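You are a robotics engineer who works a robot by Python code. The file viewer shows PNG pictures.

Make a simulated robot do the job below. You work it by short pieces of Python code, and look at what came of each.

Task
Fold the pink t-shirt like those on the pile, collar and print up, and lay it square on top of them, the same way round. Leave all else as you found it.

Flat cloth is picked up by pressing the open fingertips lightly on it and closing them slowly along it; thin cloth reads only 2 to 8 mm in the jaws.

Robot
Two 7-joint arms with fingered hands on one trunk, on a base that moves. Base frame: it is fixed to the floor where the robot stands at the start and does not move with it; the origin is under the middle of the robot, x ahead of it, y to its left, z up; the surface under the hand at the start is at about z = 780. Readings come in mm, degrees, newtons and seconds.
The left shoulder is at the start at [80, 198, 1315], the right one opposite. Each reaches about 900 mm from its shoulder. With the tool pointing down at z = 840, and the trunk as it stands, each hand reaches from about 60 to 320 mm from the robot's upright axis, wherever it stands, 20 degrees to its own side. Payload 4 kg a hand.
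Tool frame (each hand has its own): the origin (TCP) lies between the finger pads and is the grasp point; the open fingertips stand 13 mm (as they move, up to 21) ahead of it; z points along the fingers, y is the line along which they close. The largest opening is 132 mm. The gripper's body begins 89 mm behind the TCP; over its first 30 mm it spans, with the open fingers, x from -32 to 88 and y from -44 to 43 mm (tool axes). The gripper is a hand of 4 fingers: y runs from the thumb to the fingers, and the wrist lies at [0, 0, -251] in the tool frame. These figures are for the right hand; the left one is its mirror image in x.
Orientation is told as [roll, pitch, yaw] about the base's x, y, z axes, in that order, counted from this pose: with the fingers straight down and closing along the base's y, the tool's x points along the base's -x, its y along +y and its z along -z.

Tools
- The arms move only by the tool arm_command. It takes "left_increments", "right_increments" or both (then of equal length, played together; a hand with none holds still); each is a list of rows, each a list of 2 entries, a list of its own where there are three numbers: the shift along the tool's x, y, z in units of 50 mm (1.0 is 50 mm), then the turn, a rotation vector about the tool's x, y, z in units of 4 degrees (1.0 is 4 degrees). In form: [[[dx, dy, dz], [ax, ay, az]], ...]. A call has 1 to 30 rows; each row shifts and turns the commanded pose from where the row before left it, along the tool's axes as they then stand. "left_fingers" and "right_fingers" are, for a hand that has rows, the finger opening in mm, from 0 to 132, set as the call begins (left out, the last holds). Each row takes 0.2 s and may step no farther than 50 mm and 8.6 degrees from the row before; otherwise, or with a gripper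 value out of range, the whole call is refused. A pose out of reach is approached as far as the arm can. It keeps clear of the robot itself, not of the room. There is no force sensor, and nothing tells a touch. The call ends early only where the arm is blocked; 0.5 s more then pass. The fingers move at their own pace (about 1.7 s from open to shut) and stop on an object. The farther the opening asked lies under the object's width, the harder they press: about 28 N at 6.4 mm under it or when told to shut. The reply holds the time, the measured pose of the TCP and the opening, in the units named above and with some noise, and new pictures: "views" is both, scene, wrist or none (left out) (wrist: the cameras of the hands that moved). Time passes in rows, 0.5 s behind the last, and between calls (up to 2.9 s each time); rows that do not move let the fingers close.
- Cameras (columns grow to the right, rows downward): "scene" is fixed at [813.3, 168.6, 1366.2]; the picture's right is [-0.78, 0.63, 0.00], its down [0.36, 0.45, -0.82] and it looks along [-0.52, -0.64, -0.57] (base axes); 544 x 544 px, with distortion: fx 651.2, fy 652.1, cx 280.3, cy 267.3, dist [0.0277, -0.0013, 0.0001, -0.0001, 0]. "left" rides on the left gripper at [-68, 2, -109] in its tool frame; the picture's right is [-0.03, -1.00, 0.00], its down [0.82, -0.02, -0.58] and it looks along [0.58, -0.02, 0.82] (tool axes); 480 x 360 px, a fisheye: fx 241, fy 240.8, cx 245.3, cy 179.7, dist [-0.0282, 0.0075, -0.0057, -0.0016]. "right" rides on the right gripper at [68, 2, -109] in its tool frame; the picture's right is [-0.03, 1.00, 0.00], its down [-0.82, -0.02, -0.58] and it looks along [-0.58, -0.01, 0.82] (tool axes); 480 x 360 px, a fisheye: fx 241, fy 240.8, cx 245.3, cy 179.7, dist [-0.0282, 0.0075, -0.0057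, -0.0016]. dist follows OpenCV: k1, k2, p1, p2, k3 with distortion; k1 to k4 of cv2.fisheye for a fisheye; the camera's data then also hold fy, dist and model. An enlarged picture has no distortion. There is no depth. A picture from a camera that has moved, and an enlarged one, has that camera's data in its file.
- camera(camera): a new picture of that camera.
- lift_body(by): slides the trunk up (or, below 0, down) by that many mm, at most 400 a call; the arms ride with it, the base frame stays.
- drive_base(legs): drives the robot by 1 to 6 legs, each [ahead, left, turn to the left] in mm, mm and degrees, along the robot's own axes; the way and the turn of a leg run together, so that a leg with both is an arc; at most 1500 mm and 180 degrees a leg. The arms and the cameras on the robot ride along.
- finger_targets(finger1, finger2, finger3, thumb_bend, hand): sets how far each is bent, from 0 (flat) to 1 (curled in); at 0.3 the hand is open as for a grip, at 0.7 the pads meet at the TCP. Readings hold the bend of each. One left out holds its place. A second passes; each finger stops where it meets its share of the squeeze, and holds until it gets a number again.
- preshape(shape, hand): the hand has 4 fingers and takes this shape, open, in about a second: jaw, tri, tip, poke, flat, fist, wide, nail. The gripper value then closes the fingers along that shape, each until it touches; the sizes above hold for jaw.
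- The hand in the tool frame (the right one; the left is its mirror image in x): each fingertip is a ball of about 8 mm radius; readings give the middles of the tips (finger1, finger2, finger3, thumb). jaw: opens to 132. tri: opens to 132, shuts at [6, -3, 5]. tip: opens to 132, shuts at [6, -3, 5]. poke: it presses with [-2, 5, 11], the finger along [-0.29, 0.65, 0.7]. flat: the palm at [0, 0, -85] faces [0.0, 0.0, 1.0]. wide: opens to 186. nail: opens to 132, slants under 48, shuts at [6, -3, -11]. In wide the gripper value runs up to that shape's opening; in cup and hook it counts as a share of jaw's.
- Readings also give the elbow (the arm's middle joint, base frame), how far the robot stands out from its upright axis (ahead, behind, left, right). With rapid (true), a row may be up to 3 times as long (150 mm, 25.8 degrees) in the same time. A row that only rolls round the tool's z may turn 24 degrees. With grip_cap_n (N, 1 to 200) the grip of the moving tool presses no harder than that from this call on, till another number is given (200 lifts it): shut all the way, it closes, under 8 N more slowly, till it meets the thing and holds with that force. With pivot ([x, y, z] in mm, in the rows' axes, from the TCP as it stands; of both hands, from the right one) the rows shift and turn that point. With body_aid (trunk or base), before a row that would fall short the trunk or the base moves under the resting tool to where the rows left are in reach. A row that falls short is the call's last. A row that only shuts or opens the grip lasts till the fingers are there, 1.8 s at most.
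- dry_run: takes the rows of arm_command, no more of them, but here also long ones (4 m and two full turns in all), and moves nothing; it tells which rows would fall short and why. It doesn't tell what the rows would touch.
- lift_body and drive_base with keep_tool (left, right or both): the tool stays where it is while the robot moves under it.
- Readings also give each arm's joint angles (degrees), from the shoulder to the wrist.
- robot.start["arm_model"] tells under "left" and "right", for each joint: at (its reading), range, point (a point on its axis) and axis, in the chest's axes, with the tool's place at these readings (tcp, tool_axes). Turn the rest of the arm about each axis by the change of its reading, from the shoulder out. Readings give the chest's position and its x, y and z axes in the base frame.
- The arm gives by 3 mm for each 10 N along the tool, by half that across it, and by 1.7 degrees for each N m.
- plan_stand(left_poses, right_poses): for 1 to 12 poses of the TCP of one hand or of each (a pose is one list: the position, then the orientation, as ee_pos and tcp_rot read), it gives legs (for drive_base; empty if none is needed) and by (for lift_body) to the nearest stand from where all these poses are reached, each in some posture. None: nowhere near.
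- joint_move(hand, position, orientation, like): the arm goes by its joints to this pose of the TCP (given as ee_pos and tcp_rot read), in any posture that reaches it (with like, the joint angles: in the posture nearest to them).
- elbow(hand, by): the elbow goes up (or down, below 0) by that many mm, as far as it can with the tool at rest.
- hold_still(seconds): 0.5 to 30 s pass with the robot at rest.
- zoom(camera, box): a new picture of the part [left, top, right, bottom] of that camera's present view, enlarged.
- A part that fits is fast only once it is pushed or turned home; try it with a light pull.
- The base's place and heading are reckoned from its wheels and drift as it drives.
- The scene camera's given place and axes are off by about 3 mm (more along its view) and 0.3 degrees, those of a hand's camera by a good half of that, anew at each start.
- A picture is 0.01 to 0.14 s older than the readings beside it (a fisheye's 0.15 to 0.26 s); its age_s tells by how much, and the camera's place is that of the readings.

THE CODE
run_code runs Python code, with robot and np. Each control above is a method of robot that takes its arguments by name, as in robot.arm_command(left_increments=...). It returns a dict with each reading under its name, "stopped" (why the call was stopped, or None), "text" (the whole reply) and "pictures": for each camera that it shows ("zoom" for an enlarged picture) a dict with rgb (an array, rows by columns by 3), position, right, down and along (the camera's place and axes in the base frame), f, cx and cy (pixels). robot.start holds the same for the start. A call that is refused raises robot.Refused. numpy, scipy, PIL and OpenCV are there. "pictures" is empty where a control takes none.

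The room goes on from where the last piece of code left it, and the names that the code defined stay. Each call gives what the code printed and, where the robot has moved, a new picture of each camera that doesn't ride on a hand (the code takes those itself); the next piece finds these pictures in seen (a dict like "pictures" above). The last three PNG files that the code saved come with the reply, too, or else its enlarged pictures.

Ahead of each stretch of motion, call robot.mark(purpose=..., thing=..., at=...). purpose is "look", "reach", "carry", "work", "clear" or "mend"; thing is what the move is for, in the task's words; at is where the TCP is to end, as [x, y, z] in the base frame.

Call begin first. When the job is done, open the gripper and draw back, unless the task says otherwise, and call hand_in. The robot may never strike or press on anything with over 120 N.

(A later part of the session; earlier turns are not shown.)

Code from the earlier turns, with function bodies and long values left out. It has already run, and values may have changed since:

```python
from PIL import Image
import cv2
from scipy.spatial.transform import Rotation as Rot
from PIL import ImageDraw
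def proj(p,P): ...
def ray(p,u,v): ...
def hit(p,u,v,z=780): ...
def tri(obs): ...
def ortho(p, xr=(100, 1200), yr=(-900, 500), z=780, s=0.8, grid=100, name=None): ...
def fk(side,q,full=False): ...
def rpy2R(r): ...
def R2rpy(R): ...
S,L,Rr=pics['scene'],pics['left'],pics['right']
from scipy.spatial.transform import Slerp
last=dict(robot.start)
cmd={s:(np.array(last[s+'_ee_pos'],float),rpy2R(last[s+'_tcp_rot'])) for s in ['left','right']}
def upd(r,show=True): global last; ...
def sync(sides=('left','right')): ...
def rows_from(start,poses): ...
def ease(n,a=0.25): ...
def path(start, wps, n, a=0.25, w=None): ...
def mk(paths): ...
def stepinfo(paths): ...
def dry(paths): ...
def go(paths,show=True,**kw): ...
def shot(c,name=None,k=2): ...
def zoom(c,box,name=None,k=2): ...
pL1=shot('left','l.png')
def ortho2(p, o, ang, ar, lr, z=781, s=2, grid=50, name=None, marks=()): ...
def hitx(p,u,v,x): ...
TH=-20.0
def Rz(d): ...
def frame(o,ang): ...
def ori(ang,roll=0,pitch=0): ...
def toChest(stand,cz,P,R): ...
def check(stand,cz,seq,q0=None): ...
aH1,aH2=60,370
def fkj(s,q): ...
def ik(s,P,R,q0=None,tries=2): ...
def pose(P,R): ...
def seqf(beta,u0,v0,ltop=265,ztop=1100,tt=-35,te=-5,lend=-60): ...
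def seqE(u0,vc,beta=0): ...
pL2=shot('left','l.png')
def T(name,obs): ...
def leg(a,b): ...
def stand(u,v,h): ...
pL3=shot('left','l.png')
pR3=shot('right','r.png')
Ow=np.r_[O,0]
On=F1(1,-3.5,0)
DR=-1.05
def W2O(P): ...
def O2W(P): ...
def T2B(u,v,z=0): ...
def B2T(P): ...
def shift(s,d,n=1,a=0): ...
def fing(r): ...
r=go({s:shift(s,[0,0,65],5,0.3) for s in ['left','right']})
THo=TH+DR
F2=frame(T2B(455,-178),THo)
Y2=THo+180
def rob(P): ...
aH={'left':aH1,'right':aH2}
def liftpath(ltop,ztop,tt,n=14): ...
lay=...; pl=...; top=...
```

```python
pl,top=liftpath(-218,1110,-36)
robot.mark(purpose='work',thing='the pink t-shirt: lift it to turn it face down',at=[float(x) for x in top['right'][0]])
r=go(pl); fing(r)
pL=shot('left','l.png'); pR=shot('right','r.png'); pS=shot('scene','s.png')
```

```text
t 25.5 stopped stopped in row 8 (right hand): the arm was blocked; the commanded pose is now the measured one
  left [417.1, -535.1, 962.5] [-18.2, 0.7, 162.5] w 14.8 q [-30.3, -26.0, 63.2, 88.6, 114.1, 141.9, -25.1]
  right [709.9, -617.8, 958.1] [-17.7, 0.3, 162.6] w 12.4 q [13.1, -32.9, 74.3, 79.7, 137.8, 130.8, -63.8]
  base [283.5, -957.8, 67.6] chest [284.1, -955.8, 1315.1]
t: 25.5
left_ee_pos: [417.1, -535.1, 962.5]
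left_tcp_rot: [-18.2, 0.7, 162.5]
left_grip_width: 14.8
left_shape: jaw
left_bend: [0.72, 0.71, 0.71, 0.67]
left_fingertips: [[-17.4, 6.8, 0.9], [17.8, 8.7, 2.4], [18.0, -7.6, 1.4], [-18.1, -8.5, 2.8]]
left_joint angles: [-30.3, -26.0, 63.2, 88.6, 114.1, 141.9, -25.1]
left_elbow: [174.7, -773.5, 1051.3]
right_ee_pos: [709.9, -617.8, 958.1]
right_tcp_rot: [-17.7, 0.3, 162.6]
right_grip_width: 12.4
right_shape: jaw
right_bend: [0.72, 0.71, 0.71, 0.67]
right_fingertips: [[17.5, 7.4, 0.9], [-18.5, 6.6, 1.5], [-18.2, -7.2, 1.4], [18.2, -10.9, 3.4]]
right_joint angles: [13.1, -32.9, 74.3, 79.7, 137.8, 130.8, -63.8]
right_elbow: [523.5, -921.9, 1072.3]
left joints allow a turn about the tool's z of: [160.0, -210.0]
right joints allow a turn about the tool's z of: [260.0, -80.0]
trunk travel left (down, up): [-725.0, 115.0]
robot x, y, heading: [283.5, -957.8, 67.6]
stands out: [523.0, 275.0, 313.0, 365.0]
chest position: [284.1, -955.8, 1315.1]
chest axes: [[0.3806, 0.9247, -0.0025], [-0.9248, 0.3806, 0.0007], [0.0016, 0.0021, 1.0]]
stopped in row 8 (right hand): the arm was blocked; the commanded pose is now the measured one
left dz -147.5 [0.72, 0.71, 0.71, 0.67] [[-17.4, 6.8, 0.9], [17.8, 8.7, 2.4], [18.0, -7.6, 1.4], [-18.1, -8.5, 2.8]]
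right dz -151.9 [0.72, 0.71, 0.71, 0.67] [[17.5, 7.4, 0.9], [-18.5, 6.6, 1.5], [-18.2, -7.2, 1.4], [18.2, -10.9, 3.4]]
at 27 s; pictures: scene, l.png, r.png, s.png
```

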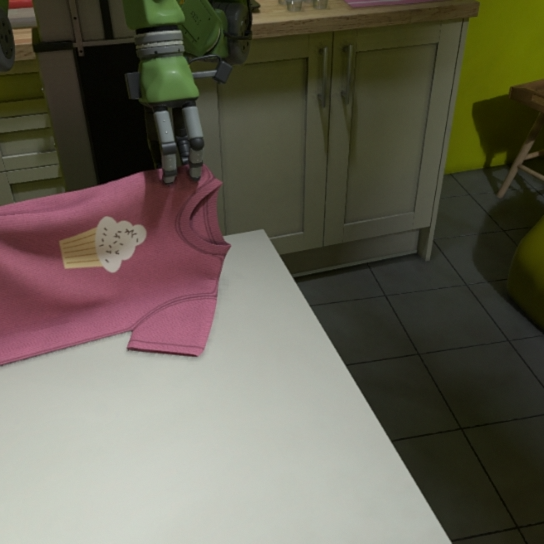

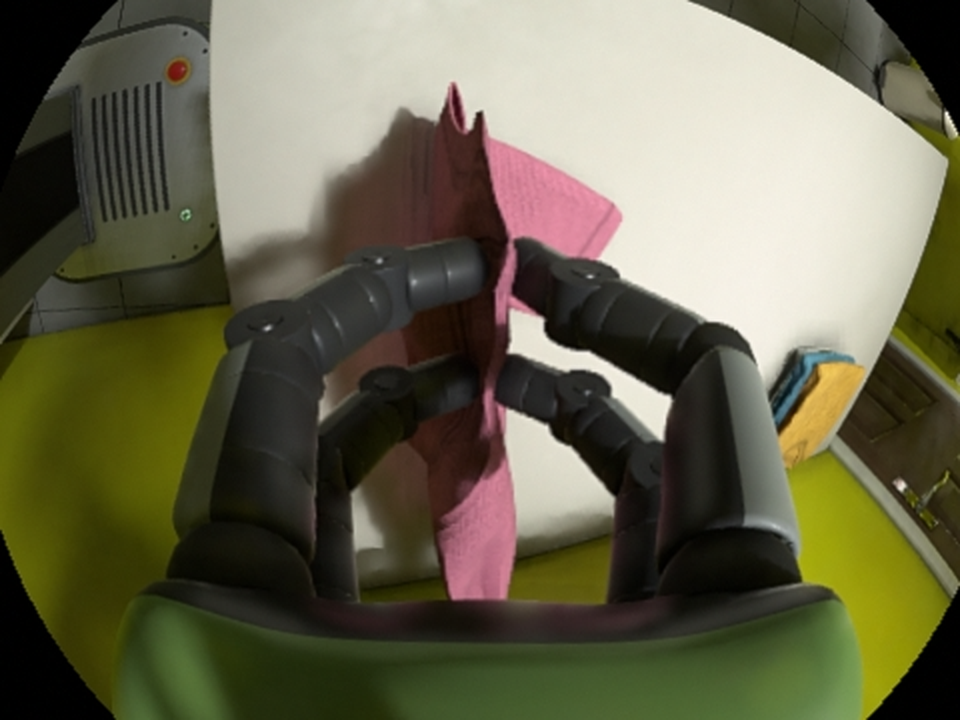

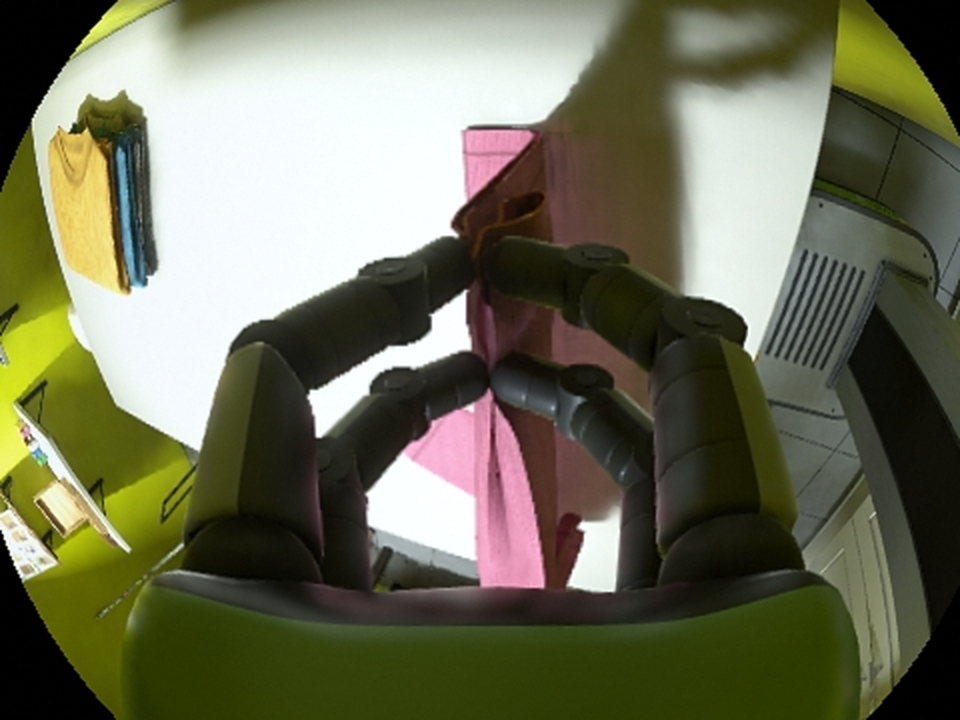

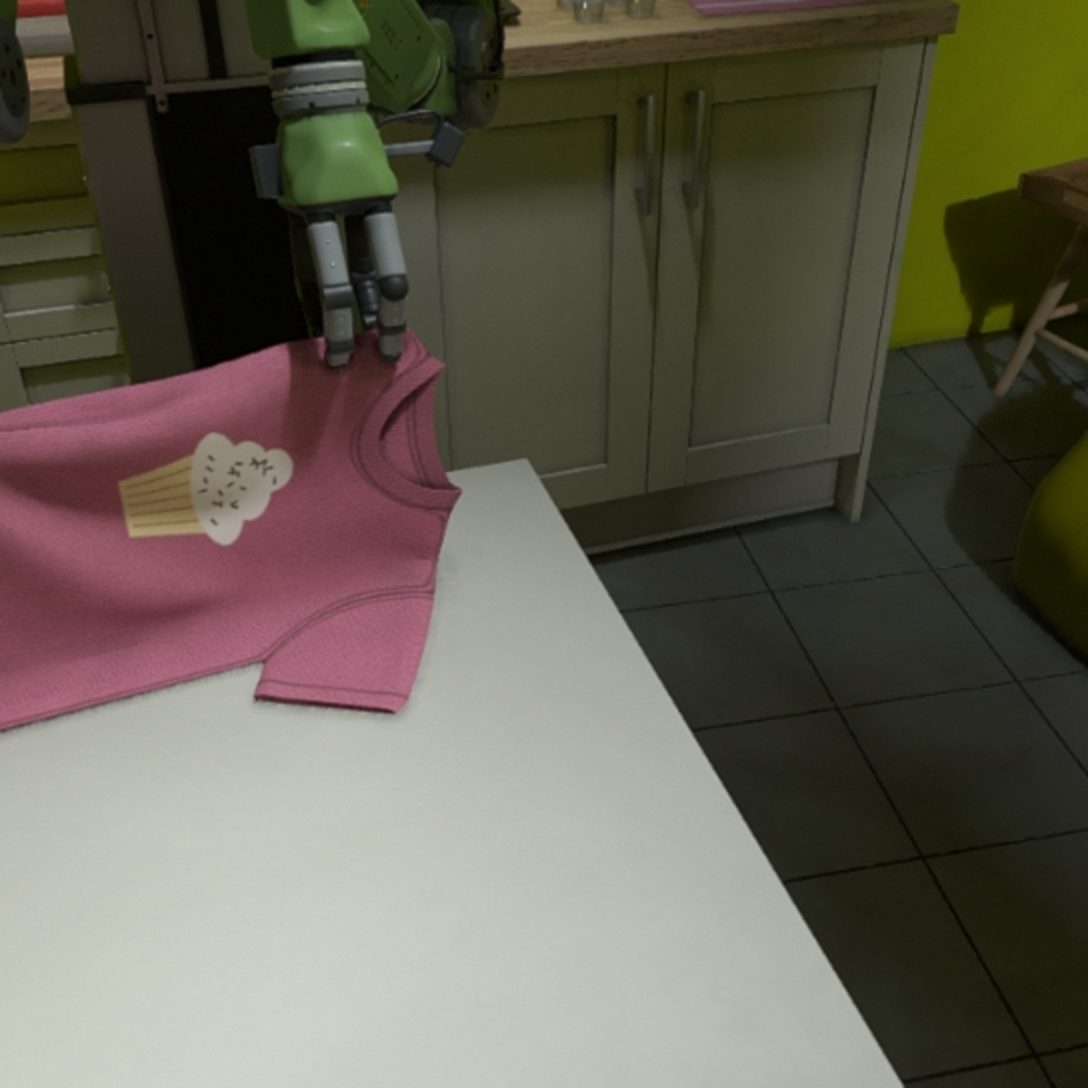

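```python
plan_lift=pl; sync()
def armpts(s,q):
    P,Tm,pts=fk(s,q,True); C=np.array(last['chest axes']).T
    return np.array([B2T(np.array(last['chest position'])+C@p) for p in pts+[P]])
print(np.round(armpts('right',last['right_joint angles'])))
print(np.round(armpts('left',last['left_joint angles'])))
for i in range(4,9): print(i+1,np.round(B2T(plan_lift['right'][i][0])),np.round(R2rpy(plan_lift['right'][i][1])))
def wallview(p,odo,name,vr=(-1400,700),zr=(300,1700),s=0.5,u=1042):
    V,Z=np.meshgrid(vr[1]-(np.arange(int((vr[1]-vr[0])*s))+.5)/s, zr[1]-(np.arange(int((zr[1]-zr[0])*s))+.5)/s)
    P=np.stack([np.full_like(V,u),V,Z],-1)@Rz(TH).T
    if odo: P=(P-Ow)@Rz(DR).T+On
    uv=proj(p,P).astype(np.float32); a=cv2.remap(p['rgb'],uv[...,0],uv[...,1],cv2.INTER_CUBIC)
    a=(255*(a/255.)**0.7).astype(np.uint8)
    im=Image.fromarray(a); d=ImageDraw.Draw(im,'RGBA')
    for v in range(vr[0],vr[1],200): d.line([((vr[1]-v)*s,0),((vr[1]-v)*s,im.height)],fill=(0,200,255,90)); d.text(((vr[1]-v)*s+2,2),f'v{v}',fill=(255,0,0))
    for z in range(zr[0],zr[1],100): d.line([(0,(zr[1]-z)*s),(im.width,(zr[1]-z)*s)],fill=(0,200,255,90)); d.text((2,(zr[1]-z)*s),f'z{z}',fill=(255,0,0))
    im.save(name)
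wallview(pL1,False,'a.png'); wallview(pL2,False,'b.png'); wallview(pL,True,'c.png')
```

```text
[[ 800. -723. 1415.]
 [ 800. -723. 1315.]
 [ 777. -811. 1174.]
 [ 812. -678. 1072.]
 [ 837. -578. 1091.]
 [ 882. -406. 1198.]
 [ 881. -385. 1132.]
 [ 878. -329.  959.]]
[[ 405. -713. 1415.]
 [ 405. -713. 1315.]
 [ 367. -776. 1164.]
 [ 435. -666. 1052.]
 [ 488. -580. 1080.]
 [ 576. -437. 1201.]
 [ 575. -415. 1135.]
 [ 574. -358.  963.]]
5 [ 888. -318.  936.] [-13.   1. 164.]
6 [ 882. -325.  960.] [-18.   1. 163.]
7 [ 876. -333.  984.] [-22.   1. 162.]
8 [ 868. -343. 1008.] [-24.   1. 161.]
9 [ 860. -353. 1032.] [-27.   0. 161.]
at 27 s; pictures: a.png, b.png, c.png
```

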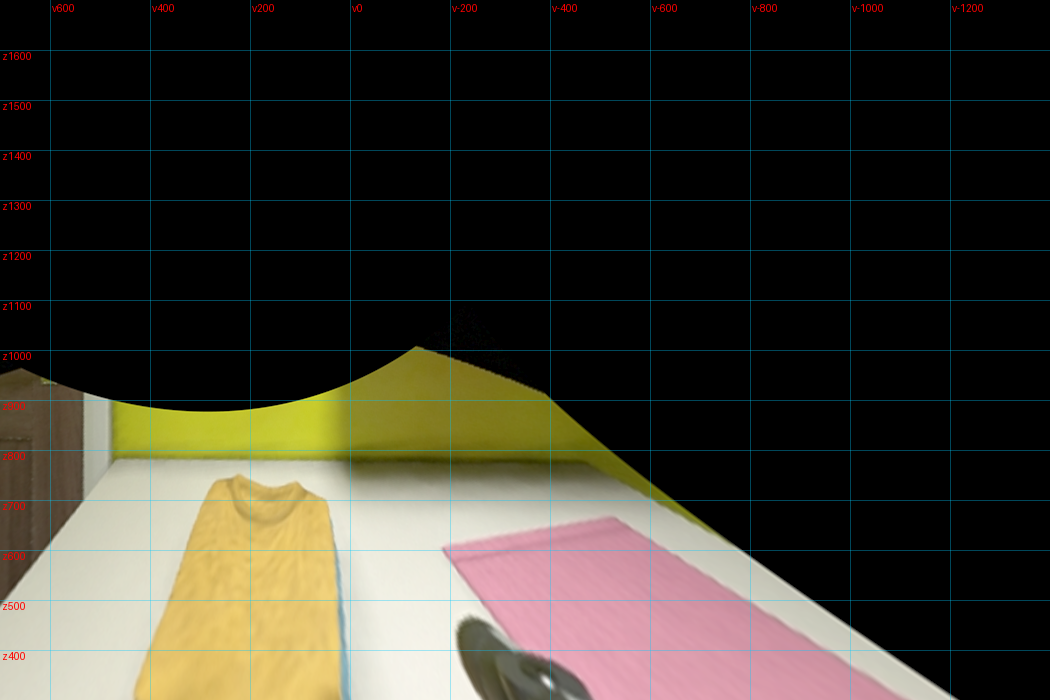

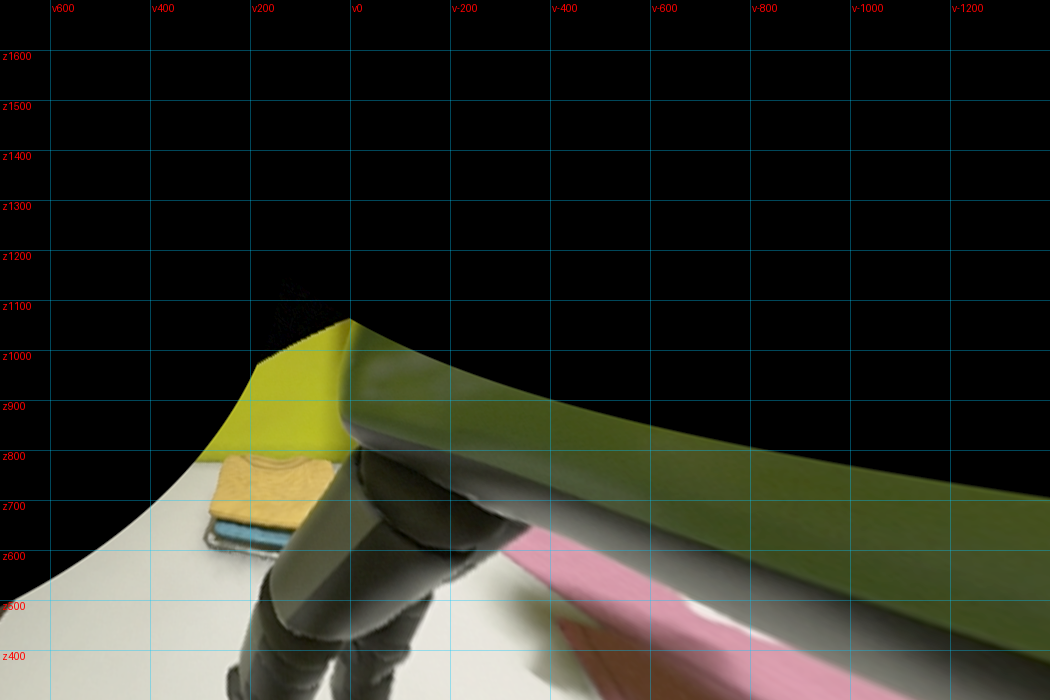

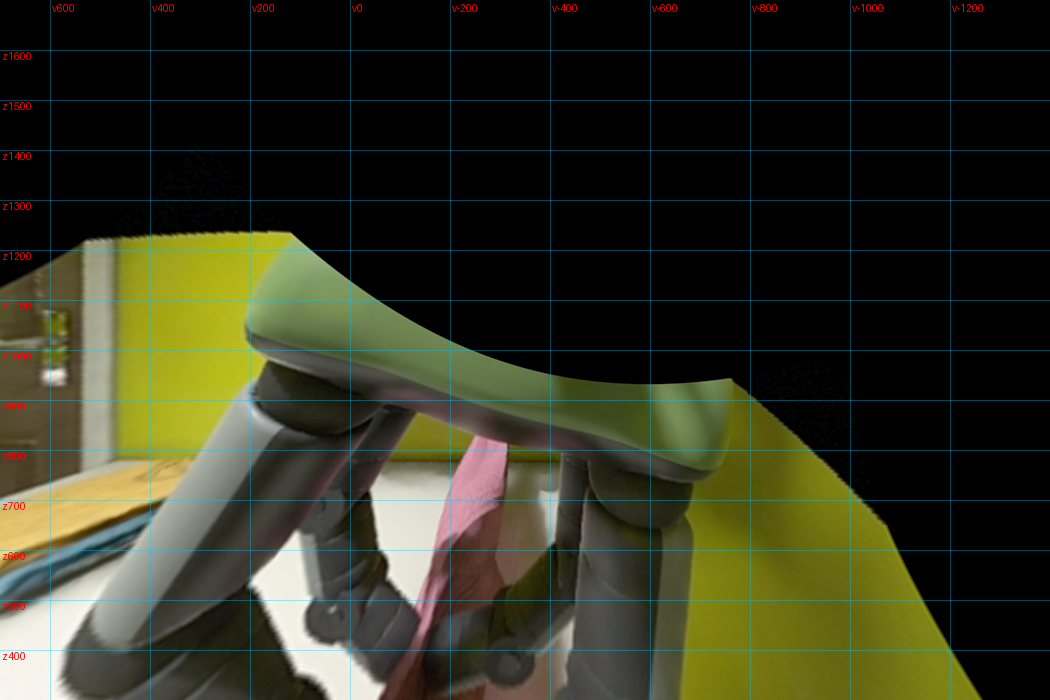

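```python
def tipsW(pos,rpy,tips): return [np.array(pos)+rpy2R(rpy)@np.array(t) for t in tips]
tp=[[18,74,5],[-18,74,5],[-18,-74,5],[18,-74,5]]
lines=[]
def addl(tips,sh,odo):
    for t,s in zip(tips,sh):
        if odo: t,s=O2W(t),O2W(s)
        t=Rz(-TH)@t; s=Rz(-TH)@s; d=(t-s)/np.linalg.norm(t-s); lines.append((s,d)); print(np.round(t),np.round(s),np.round(d/d[2],2))
t0R=tipsW([360.6,-389.3,979.7],[0,0,0],tp)
addl([t0R[0],t0R[1]],[hit(Rr,540/2,197/2),hit(Rr,540/2,254/2)],False)
t0L=tipsW([383.8,-60.8,996.3],[0,0,0],tp)
addl([t0L[2],t0L[3]],[hit(L,632/2,73/2),hit(L,630/2,135/2)],False)
t3=tipsW([397.2,-536.3,951.0],[0,0,165.2],tp)
addl([t3[2],t3[3]],[hit(pL3,545/2,230/2,782),hit(pL3,545/2,292/2,782)],True)
t3r=tipsW([666.2,-609.6,950.9],[0,0,165.2],tp)
addl([t3r[2]],[hit(pR3,422/2,90/2,782)],True)
t1=tipsW([678.7,-48.1,1022.0],[0.2,-49.9,-15.1],tp)
addl([t1[0],t1[3]],[hit(pL1,356/2,272/2,780),hit(pL1,572/2,276/2,822)],False)
A=np.zeros((3,3));b=np.zeros(3)
for s,d in lines: M=np.eye(3)-np.outer(d,d);A+=M;b+=M@s
Lp=np.linalg.solve(A,b);print('light',Lp)
for ush in [990,1010]:
  for zsh in [1270,1300,1330]: print(ush,zsh,'front edge u',ush+(Lp[0]-ush)*(zsh-780)/(Lp[2]-780))
print([np.round(B2T(hit(pR,u/2,v/2))) for u,v in [(190,50),(350,22),(500,15),(180,15)]])
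```

```text
[ 430. -179.  975.] [ 480. -206.  780.] [-0.26  0.14  1.  ]
[ 464. -167.  975.] [ 519. -191.  780.] [-0.28  0.13  1.  ]
[424.  11. 991.] [479.  13. 780.] [-0.26 -0.01  1.  ]
[390.  -2. 991.] [439.  -5. 780.] [-0.23  0.02  1.  ]
[ 531. -293.  946.] [ 583. -326.  782.] [-0.32  0.2   1.  ]
[ 567. -289.  946.] [ 625. -318.  782.] [-0.36  0.18  1.  ]
[ 808. -264.  946.] [ 887. -294.  782.] [-0.48  0.18  1.  ]
[ 640.  260. 1005.] [774. 310. 780.] [-0.6  -0.22  1.  ]
[ 653.  113. 1005.] [770. 134. 822.] [-0.64 -0.11  1.  ]
light [ 143.35763727  -24.38022226 2042.86427441]
990 1270 front edge u 661.4969564485834
990 1300 front edge u 641.3845252107417
990 1330 front edge u 621.2720939728998
1010 1270 front edge u 673.7368192758122
1010 1300 front edge u 653.1492775988211
1010 1330 front edge u 632.5617359218301
[array([984.,  -6., 780.]), array([ 977., -174.,  780.]), array([ 976., -274.,  780.]), array([1021.,    8.,  780.])]
at 27 s; pictures: none, as the robot has not moved
```

```python
F2=frame(T2B(450,-182),THo)
def wristcheck(paths,every=2):
    b=last['robot x, y, heading']; cz=last['chest position'][2]
    for s,ps in paths.items():
        q=np.array(last[s+'_joint angles']); out=[]
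        for i,(P,R) in enumerate(ps):
            p,r_=toChest(b,cz,P,R); q,e=ik(s,p,r_,q,tries=1)
            if i%every==every-1 or i==len(ps)-1:
                _,_,pts=fk(s,q,True); W=[B2T(Rz(b[2])@x+[b[0],b[1],cz]) for x in pts]
                out.append(f'{i+1}: j6{np.round(W[5]).astype(int)} j5{np.round(W[4]).astype(int)} e{e:.0f}')
        print(s,*out,sep='\n   ')
def a_of(P,F=None):
    F=F or F2; o=F(0,0,0); d=np.asarray(P)-o
    return np.array([d@(F(1,0,0)-o),d@(F(0,1,0)-o),d[2]])
print({s:np.round(a_of(cmd[s][0])) for s in cmd})
def pair(lL,zL,tL,lR,zR,tR,aL=62,D=308):
    da=np.sqrt(D**2-(lL-lR)**2-(zL-zR)**2)
    return {'left':(F2(aL,lL,zL),ori(Y2,tL)),'right':(F2(aL+da,lR,zR),ori(Y2,tR))}
def multi(keys,n,w=None,a=0.25,start=None):
    start=start or cmd
    if w is None:
        w=[];prev=start
        for k in keys:
            w.append(max(max(np.linalg.norm(k[s][0]-prev[s][0]),5*np.degrees(Rot.from_matrix(k[s][1]@prev[s][1].T).magnitude())) for s in k)); prev=k
    return {s:path(start[s],[k[s] for k in keys],n,a=a,w=w) for s in keys[0]}
for lL,lR,zR,tR in [(-268,-200,1015,-54),(-268,-215,1010,-52),(-260,-190,1025,-57)]:
    k1=pair(-195,975,-28,-160,950,-36,aL=105); k2=pair(lL,1102,-37,lR,zR,tR)
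    pl=multi([k1,k2],12)
    lay=multi([pair(-215,1072,-35,lR+20,zR,tR+1),pair(-150,1005,-33,-150,995,-47),pair(-50,905,-22,-50,905,-25),pair(58,806,-10,52,806,-10)],16,start=k2)
    t=robot.dry_run(**mk({s:pl[s]+lay[s] for s in aH}))['text']; print(lL,lR,zR,tR,t.split('left fingertips')[0][:400])
wristcheck({'right':pl['right']+lay['right']})
```

```text
{'left': array([ 125., -174.,  962.]), 'right': array([ 428., -146.,  958.])}
-268 -200 1015 -54 right hand would fall short: row 10, 11, 12 (row 10: the arm would meet the robot's body; short by 19.0 mm and 3.0 degrees; another posture of the arm reaches the last pose; with body_aid the robot looks for a place from which the rows are in reach)

-268 -215 1010 -52 right hand would fall short: row 9, 10, 11, 12, 28 (row 9: the arm would meet the robot's body; short by 9.0 mm and 1.0 degrees; another posture of the arm reaches the last pose; with body_aid the robot looks for a place from which the rows are in reach)

-260 -190 1025 -57 right hand would fall short: row 9, 10, 11, 12, 28 (row 9: the arm would meet the robot's body; short by 9.0 mm and 2.0 degrees; another posture of the arm reaches the last pose; with body_aid the robot looks for a place from which the rows are in reach)

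right
   2: j6[ 878 -426 1186] j5[ 833 -598 1079] e0
   4: j6[ 867 -470 1164] j5[ 822 -643 1060] e0
   6: j6[ 852 -508 1146] j5[ 810 -687 1050] e0
   8: j6[ 834 -540 1145] j5[ 801 -720 1046] e0
   10: j6[ 813 -570 1155] j5[ 799 -749 1052] e0
   12: j6[ 802 -583 1162] j5[ 800 -762 1058] e0
   14: j6[ 808 -572 1164] j5[ 799 -748 1056] e0
   16: j6[ 816 -548 1171] j5[ 801 -719 1054] e0
   18: j6[ 820 -514 1166] j5[ 804 -685 1050] e0
   20: j6[ 821 -437 1158] j5[ 809 -612 1047] e0
   22: j6[ 820 -342 1134] j5[ 811 -530 1046] e0
   24: j6[ 820 -265 1100] j5[ 812 -465 1045] e0
   26: j6[ 820 -202 1069] j5[ 812 -409 1053] e0
   28: j6[ 820 -174 1053] j5[ 813 -381 1063] e0
at 29 s; pictures: scene
```

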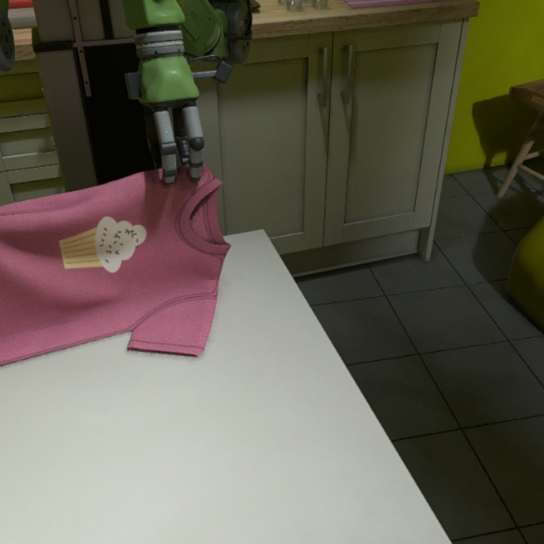

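```python
for lL,lR,zR,tR in [(-268,-185,1005,-49),(-265,-175,1008,-51),(-260,-165,1012,-53)]:
    k1=pair(-195,975,-28,-152,950,-35,aL=105); k2=pair(lL,1102,-37,lR,zR,tR,aL=72)
    pl=multi([k1,k2],12)
    lay=multi([pair(-215,1072,-35,lR+15,zR,tR+1,aL=66),pair(-145,1000,-33,-135,990,-46),pair(-50,905,-22,-50,905,-25),pair(56,806,-10,46,806,-10)],16,start=k2)
    t=robot.dry_run(**mk({s:pl[s]+lay[s] for s in aH}))['text']; print(lL,lR,zR,tR,t.split('left fingertips')[0][:400])
```

```text
-268 -185 1005 -49 every row is in reach

-265 -175 1008 -51 every row is in reach

-260 -165 1012 -53 every row is in reach
at 29 s; pictures: scene
```

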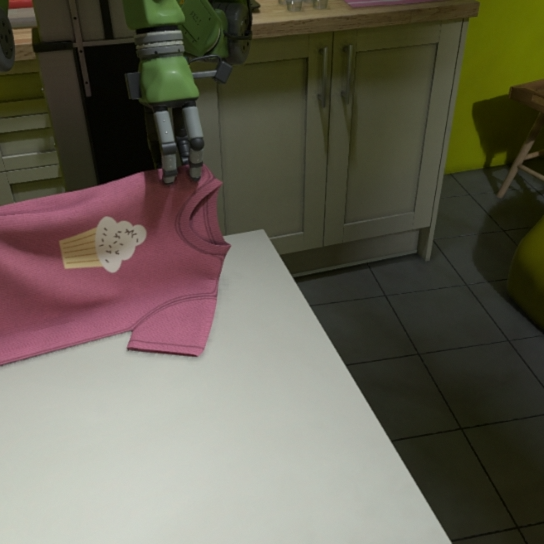

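```python
k1=pair(-195,972,-28,-152,948,-35,aL=105); k2=pair(-266,1100,-37,-180,1007,-50,aL=72)
pl=multi([k1,k2],13)
print([round(np.linalg.norm(a[0]-b[0])) for a,b in zip(pl['left'],pl['right'])])
robot.mark(purpose='work',thing='the pink t-shirt: lift it to turn it face down',at=[float(x) for x in k2['left'][0]])
r=go(pl); fing(r)
pL=shot('left','l.png'); pR=shot('right','r.png'); pS=shot('scene','s.png')
```

```text
[305, 306, 307, 308, 308, 308, 308, 307, 307, 307, 307, 308, 308]
t 31.9 stopped stopped in row 8 (right hand): the arm was blocked; the commanded pose is now the measured one
  left [380.3, -555.6, 982.3] [-30.2, 0.2, 158.9] w 14.3 q [-34.2, -39.4, 59.5, 109.1, 116.2, 129.4, -18.9]
  right [681.0, -616.5, 953.4] [-38.2, -0.1, 159.0] w 12.1 q [11.0, -41.6, 52.0, 110.2, 156.8, 99.9, -41.4]
  base [283.5, -957.8, 67.6] chest [283.8, -956.4, 1311.5]
t: 31.9
left_ee_pos: [380.3, -555.6, 982.3]
left_tcp_rot: [-30.2, 0.2, 158.9]
left_grip_width: 14.3
left_shape: jaw
left_bend: [0.72, 0.71, 0.71, 0.67]
left_fingertips: [[-17.4, 6.8, 0.9], [18.2, 7.8, 1.1], [18.0, -7.6, 1.4], [-18.1, -8.5, 2.8]]
left_joint angles: [-34.2, -39.4, 59.5, 109.1, 116.2, 129.4, -18.9]
left_elbow: [119.1, -816.2, 1038.2]
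right_ee_pos: [681.0, -616.5, 953.4]
right_tcp_rot: [-38.2, -0.1, 159.0]
right_grip_width: 12.1
right_shape: jaw
right_bend: [0.72, 0.72, 0.7, 0.67]
right_fingertips: [[17.5, 6.1, 0.0], [-18.5, 6.6, 1.5], [-17.5, -9.1, 3.5], [17.8, -10.5, 4.4]]
right_joint angles: [11.0, -41.6, 52.0, 110.2, 156.8, 99.9, -41.4]
right_elbow: [469.5, -998.7, 1026.6]
left joints allow a turn about the tool's z of: [170.0, -220.0]
right joints allow a turn about the tool's z of: [210.0, 0.0]
trunk travel left (down, up): [-721.0, 119.0]
robot x, y, heading: [283.5, -957.8, 67.6]
stands out: [493.0, 275.0, 338.0, 336.0]
chest position: [283.8, -956.4, 1311.5]
chest axes: [[0.3806, 0.9248, -0.001], [-0.9248, 0.3806, 0.0003], [0.0007, 0.0008, 1.0]]
stopped in row 8 (right hand): the arm was blocked; the commanded pose is now the measured one
left dz -117.7 [0.72, 0.71, 0.71, 0.67] [[-17.4, 6.8, 0.9], [18.2, 7.8, 1.1], [18.0, -7.6, 1.4], [-18.1, -8.5, 2.8]]
right dz -53.6 [0.72, 0.72, 0.7, 0.67] [[17.5, 6.1, 0.0], [-18.5, 6.6, 1.5], [-17.5, -9.1, 3.5], [17.8, -10.5, 4.4]]
at 33 s; pictures: scene, l.png, r.png, s.png
```

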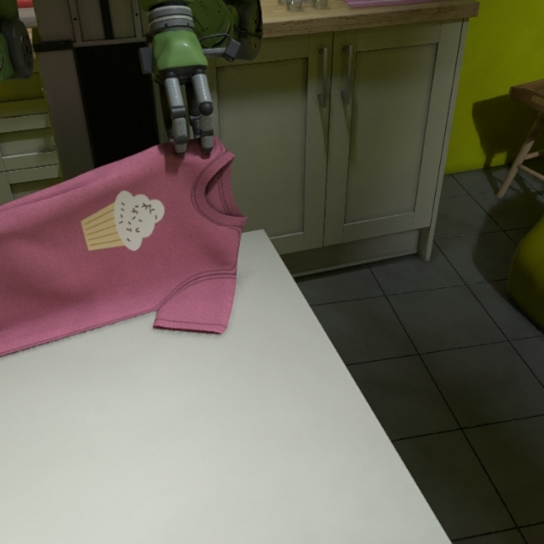

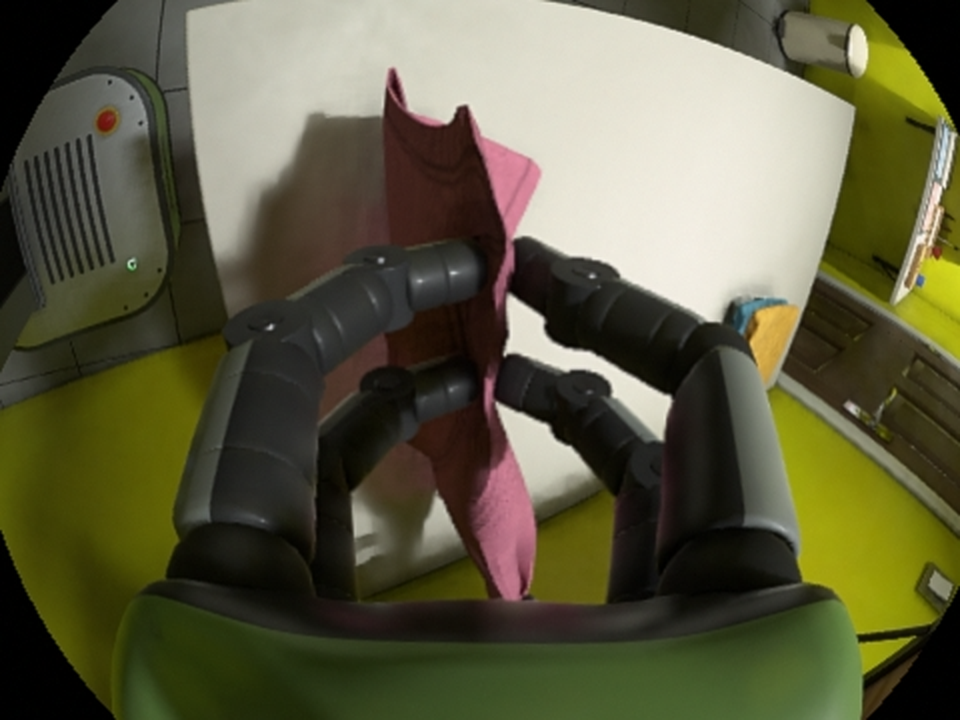

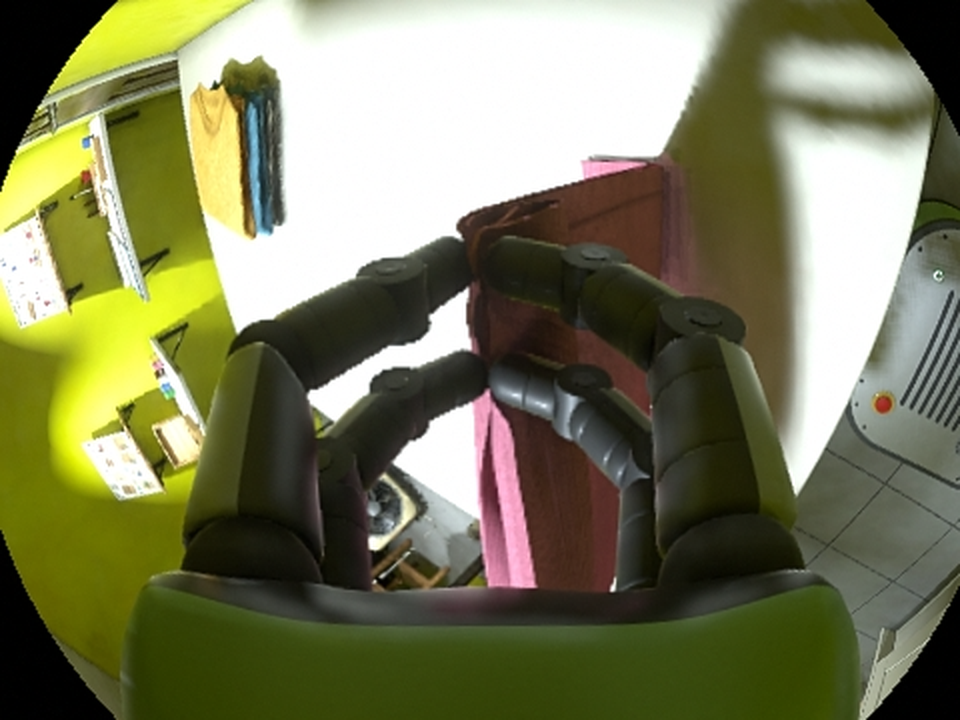

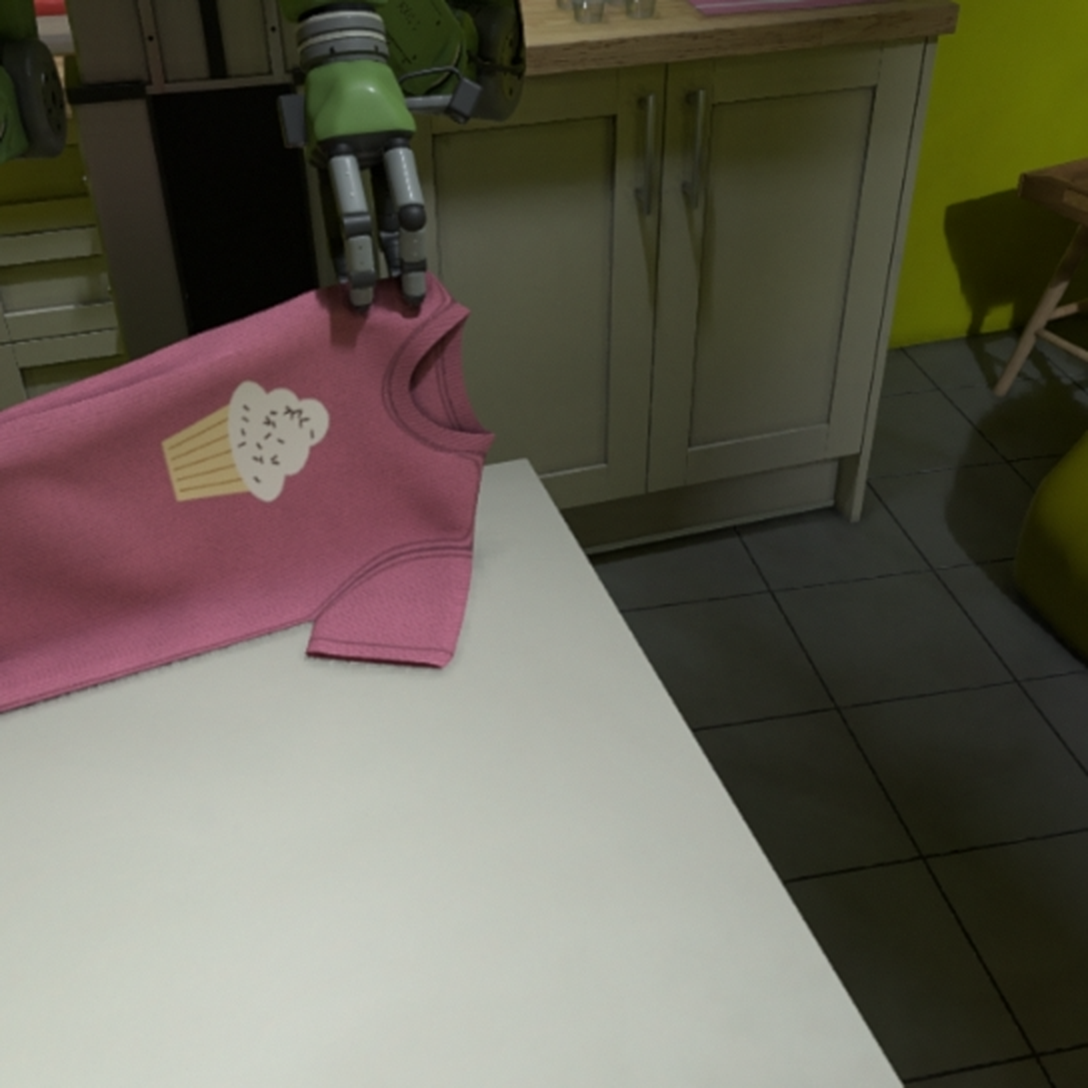

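```python
plan2=pl; sync()
print(np.round(armpts('right',last['right_joint angles'])))
for i in range(3,9): print(i+1,np.round(B2T(plan2['right'][i][0])),np.round(R2rpy(plan2['right'][i][1])),np.round(B2T(plan2['left'][i][0])))
print('now',B2T(cmd['right'][0]),B2T(cmd['left'][0]))
im=Image.fromarray((255*(pL['rgb']/255.)**0.6).astype(np.uint8)).crop((380,250,480,360)).resize((900,990),Image.LANCZOS); im.save('a.png')
wallview(pL,True,'b.png',vr=(-1400,900),zr=(300,1900),s=0.45)
try: zb=zoom('left',[425,295,480,355],'z1.png')
except Exception as e: print(e)
```

```text
[[ 800. -723. 1412.]
 [ 800. -723. 1312.]
 [ 776. -832. 1186.]
 [ 791. -768. 1028.]
 [ 812. -668. 1046.]
 [ 850. -493. 1152.]
 [ 851. -450. 1097.]
 [ 851. -338.  955.]]
4 [ 866. -331.  949.] [-30.   0. 160.] [ 561. -369.  968.]
5 [ 860. -334.  948.] [-34.   0. 159.] [ 556. -376.  971.]
6 [ 854. -336.  949.] [-37.   0. 159.] [ 550. -383.  978.]
7 [ 846. -339.  953.] [-39.   0. 159.] [ 545. -392.  989.]
8 [ 838. -343.  960.] [-42.   0. 159.] [ 540. -402. 1006.]
9 [ 830. -348.  970.] [-44.   0. 159.] [ 535. -413. 1027.]
now [ 850.70921504 -337.13627395  953.4       ] [ 548.2015119  -388.30647563  982.3       ]
at 34 s; pictures: a.png, b.png, z1.png
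```

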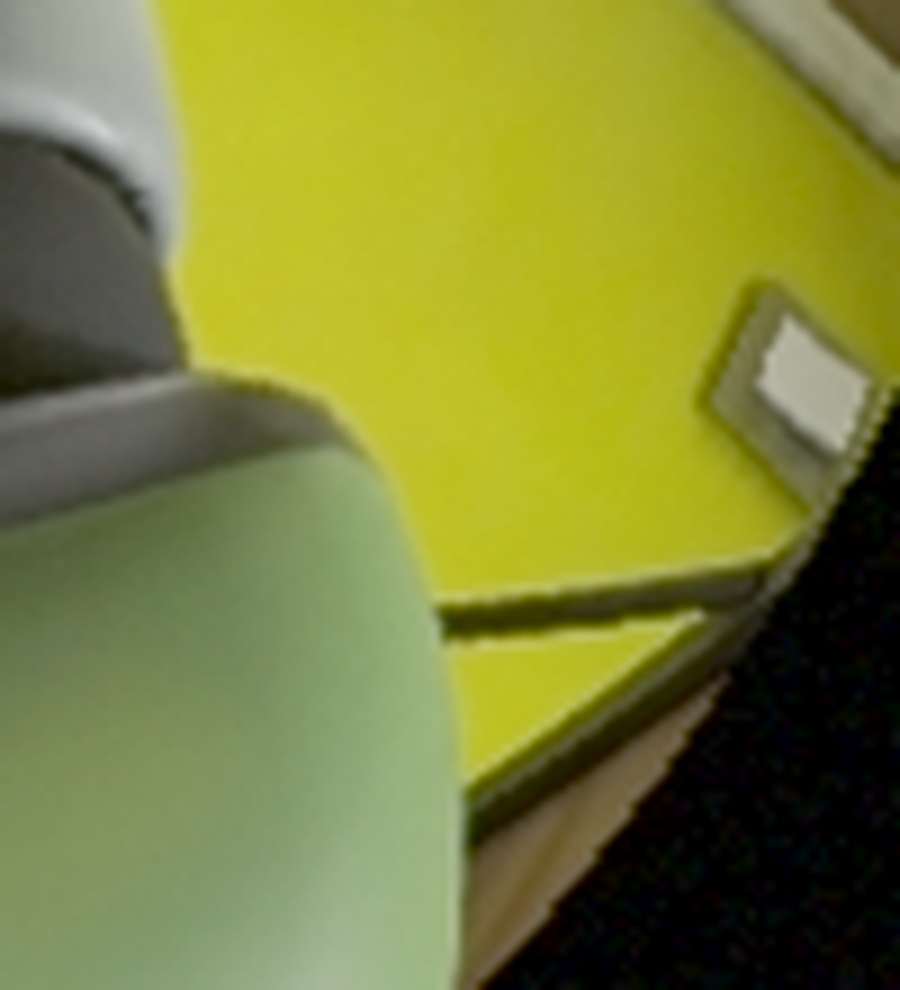

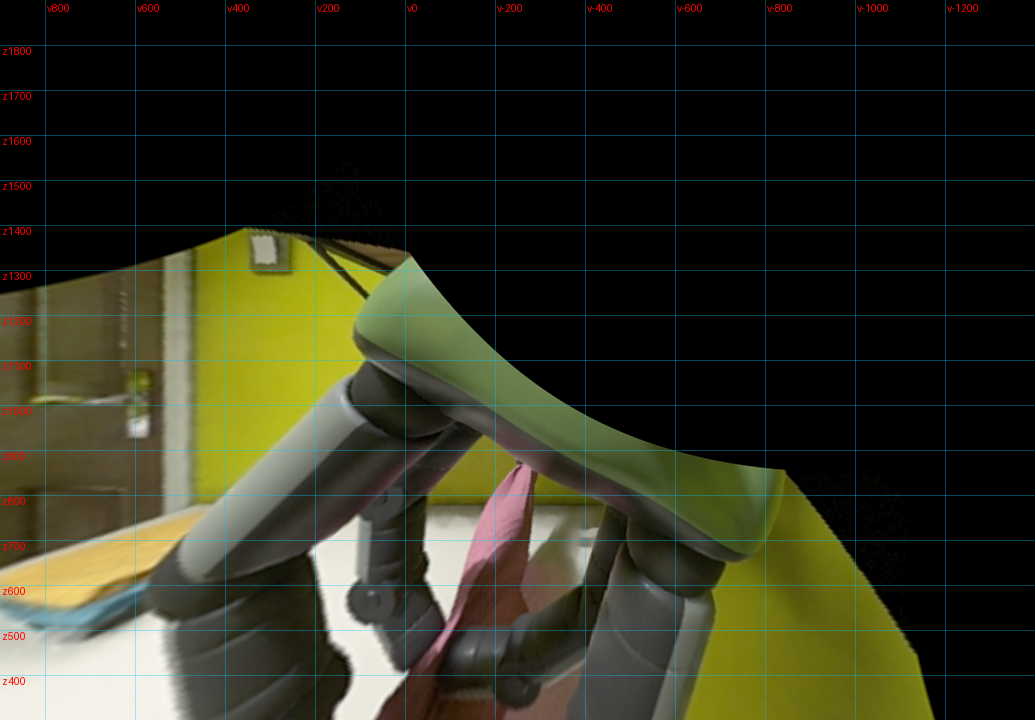

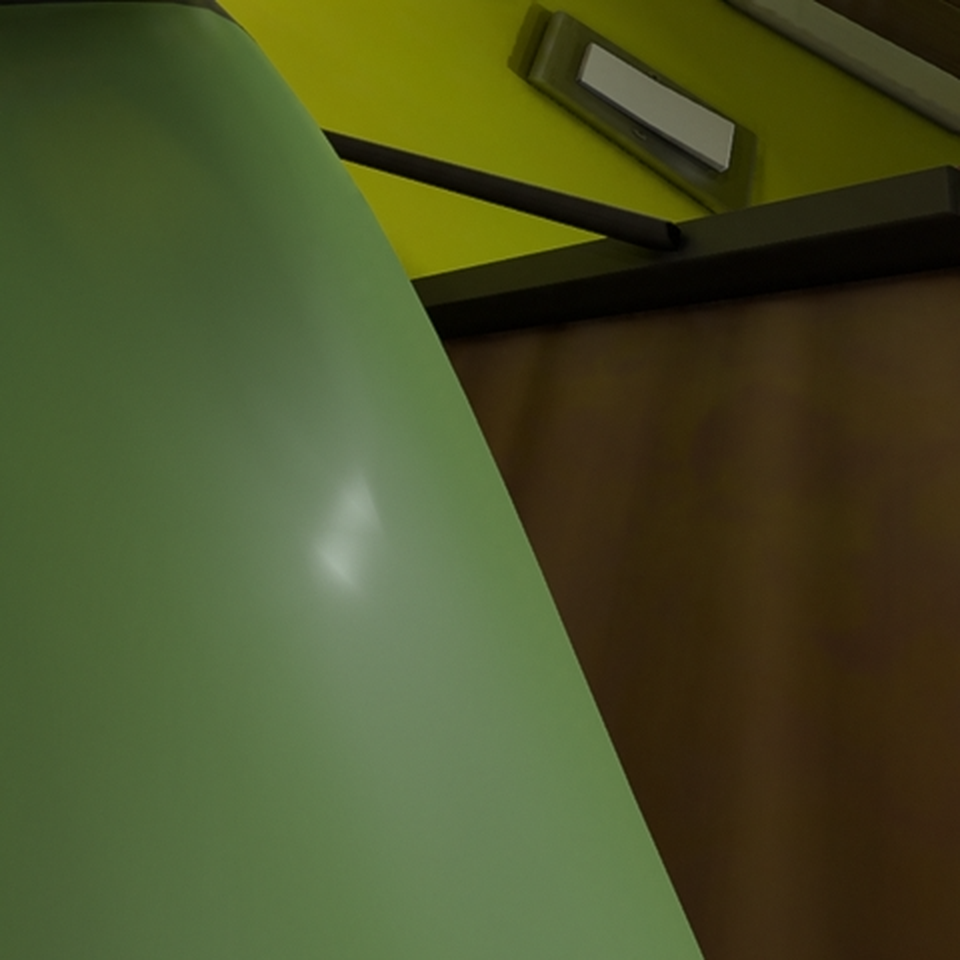

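```python
def gam(p,name,g=0.55,k=2):
    im=Image.fromarray((255*(p['rgb']/255.)**g).astype(np.uint8)); im.resize((im.width*k,im.height*k),Image.LANCZOS).save(name)
zz={}
for nm,c,box in [('a','left',[400,270,480,360]),('b','left',[0,270,80,360]),('c','right',[0,0,90,90])]:
    try:
        zz[nm]=zoom(c,box); gam(zz[nm],nm+'.png'); print(nm,{k:v for k,v in zz[nm].items() if k in('f','cx','cy')})
    except Exception as e: print(nm,e)
print(B2T(pL['position']),B2T(pR['position']))
```

```text
a {'f': 287.4, 'cx': -136.4, 'cy': -136.4}
b {'f': 290.0, 'cx': 621.7, 'cy': -142.1}
c {'f': 286.9, 'cx': 615.1, 'cy': 615.1}
[ 479.39016663 -443.93451498 1078.1       ] [ 919.79900867 -406.12417445 1038.7       ]
at 34 s; pictures: a.png, b.png, c.png
```

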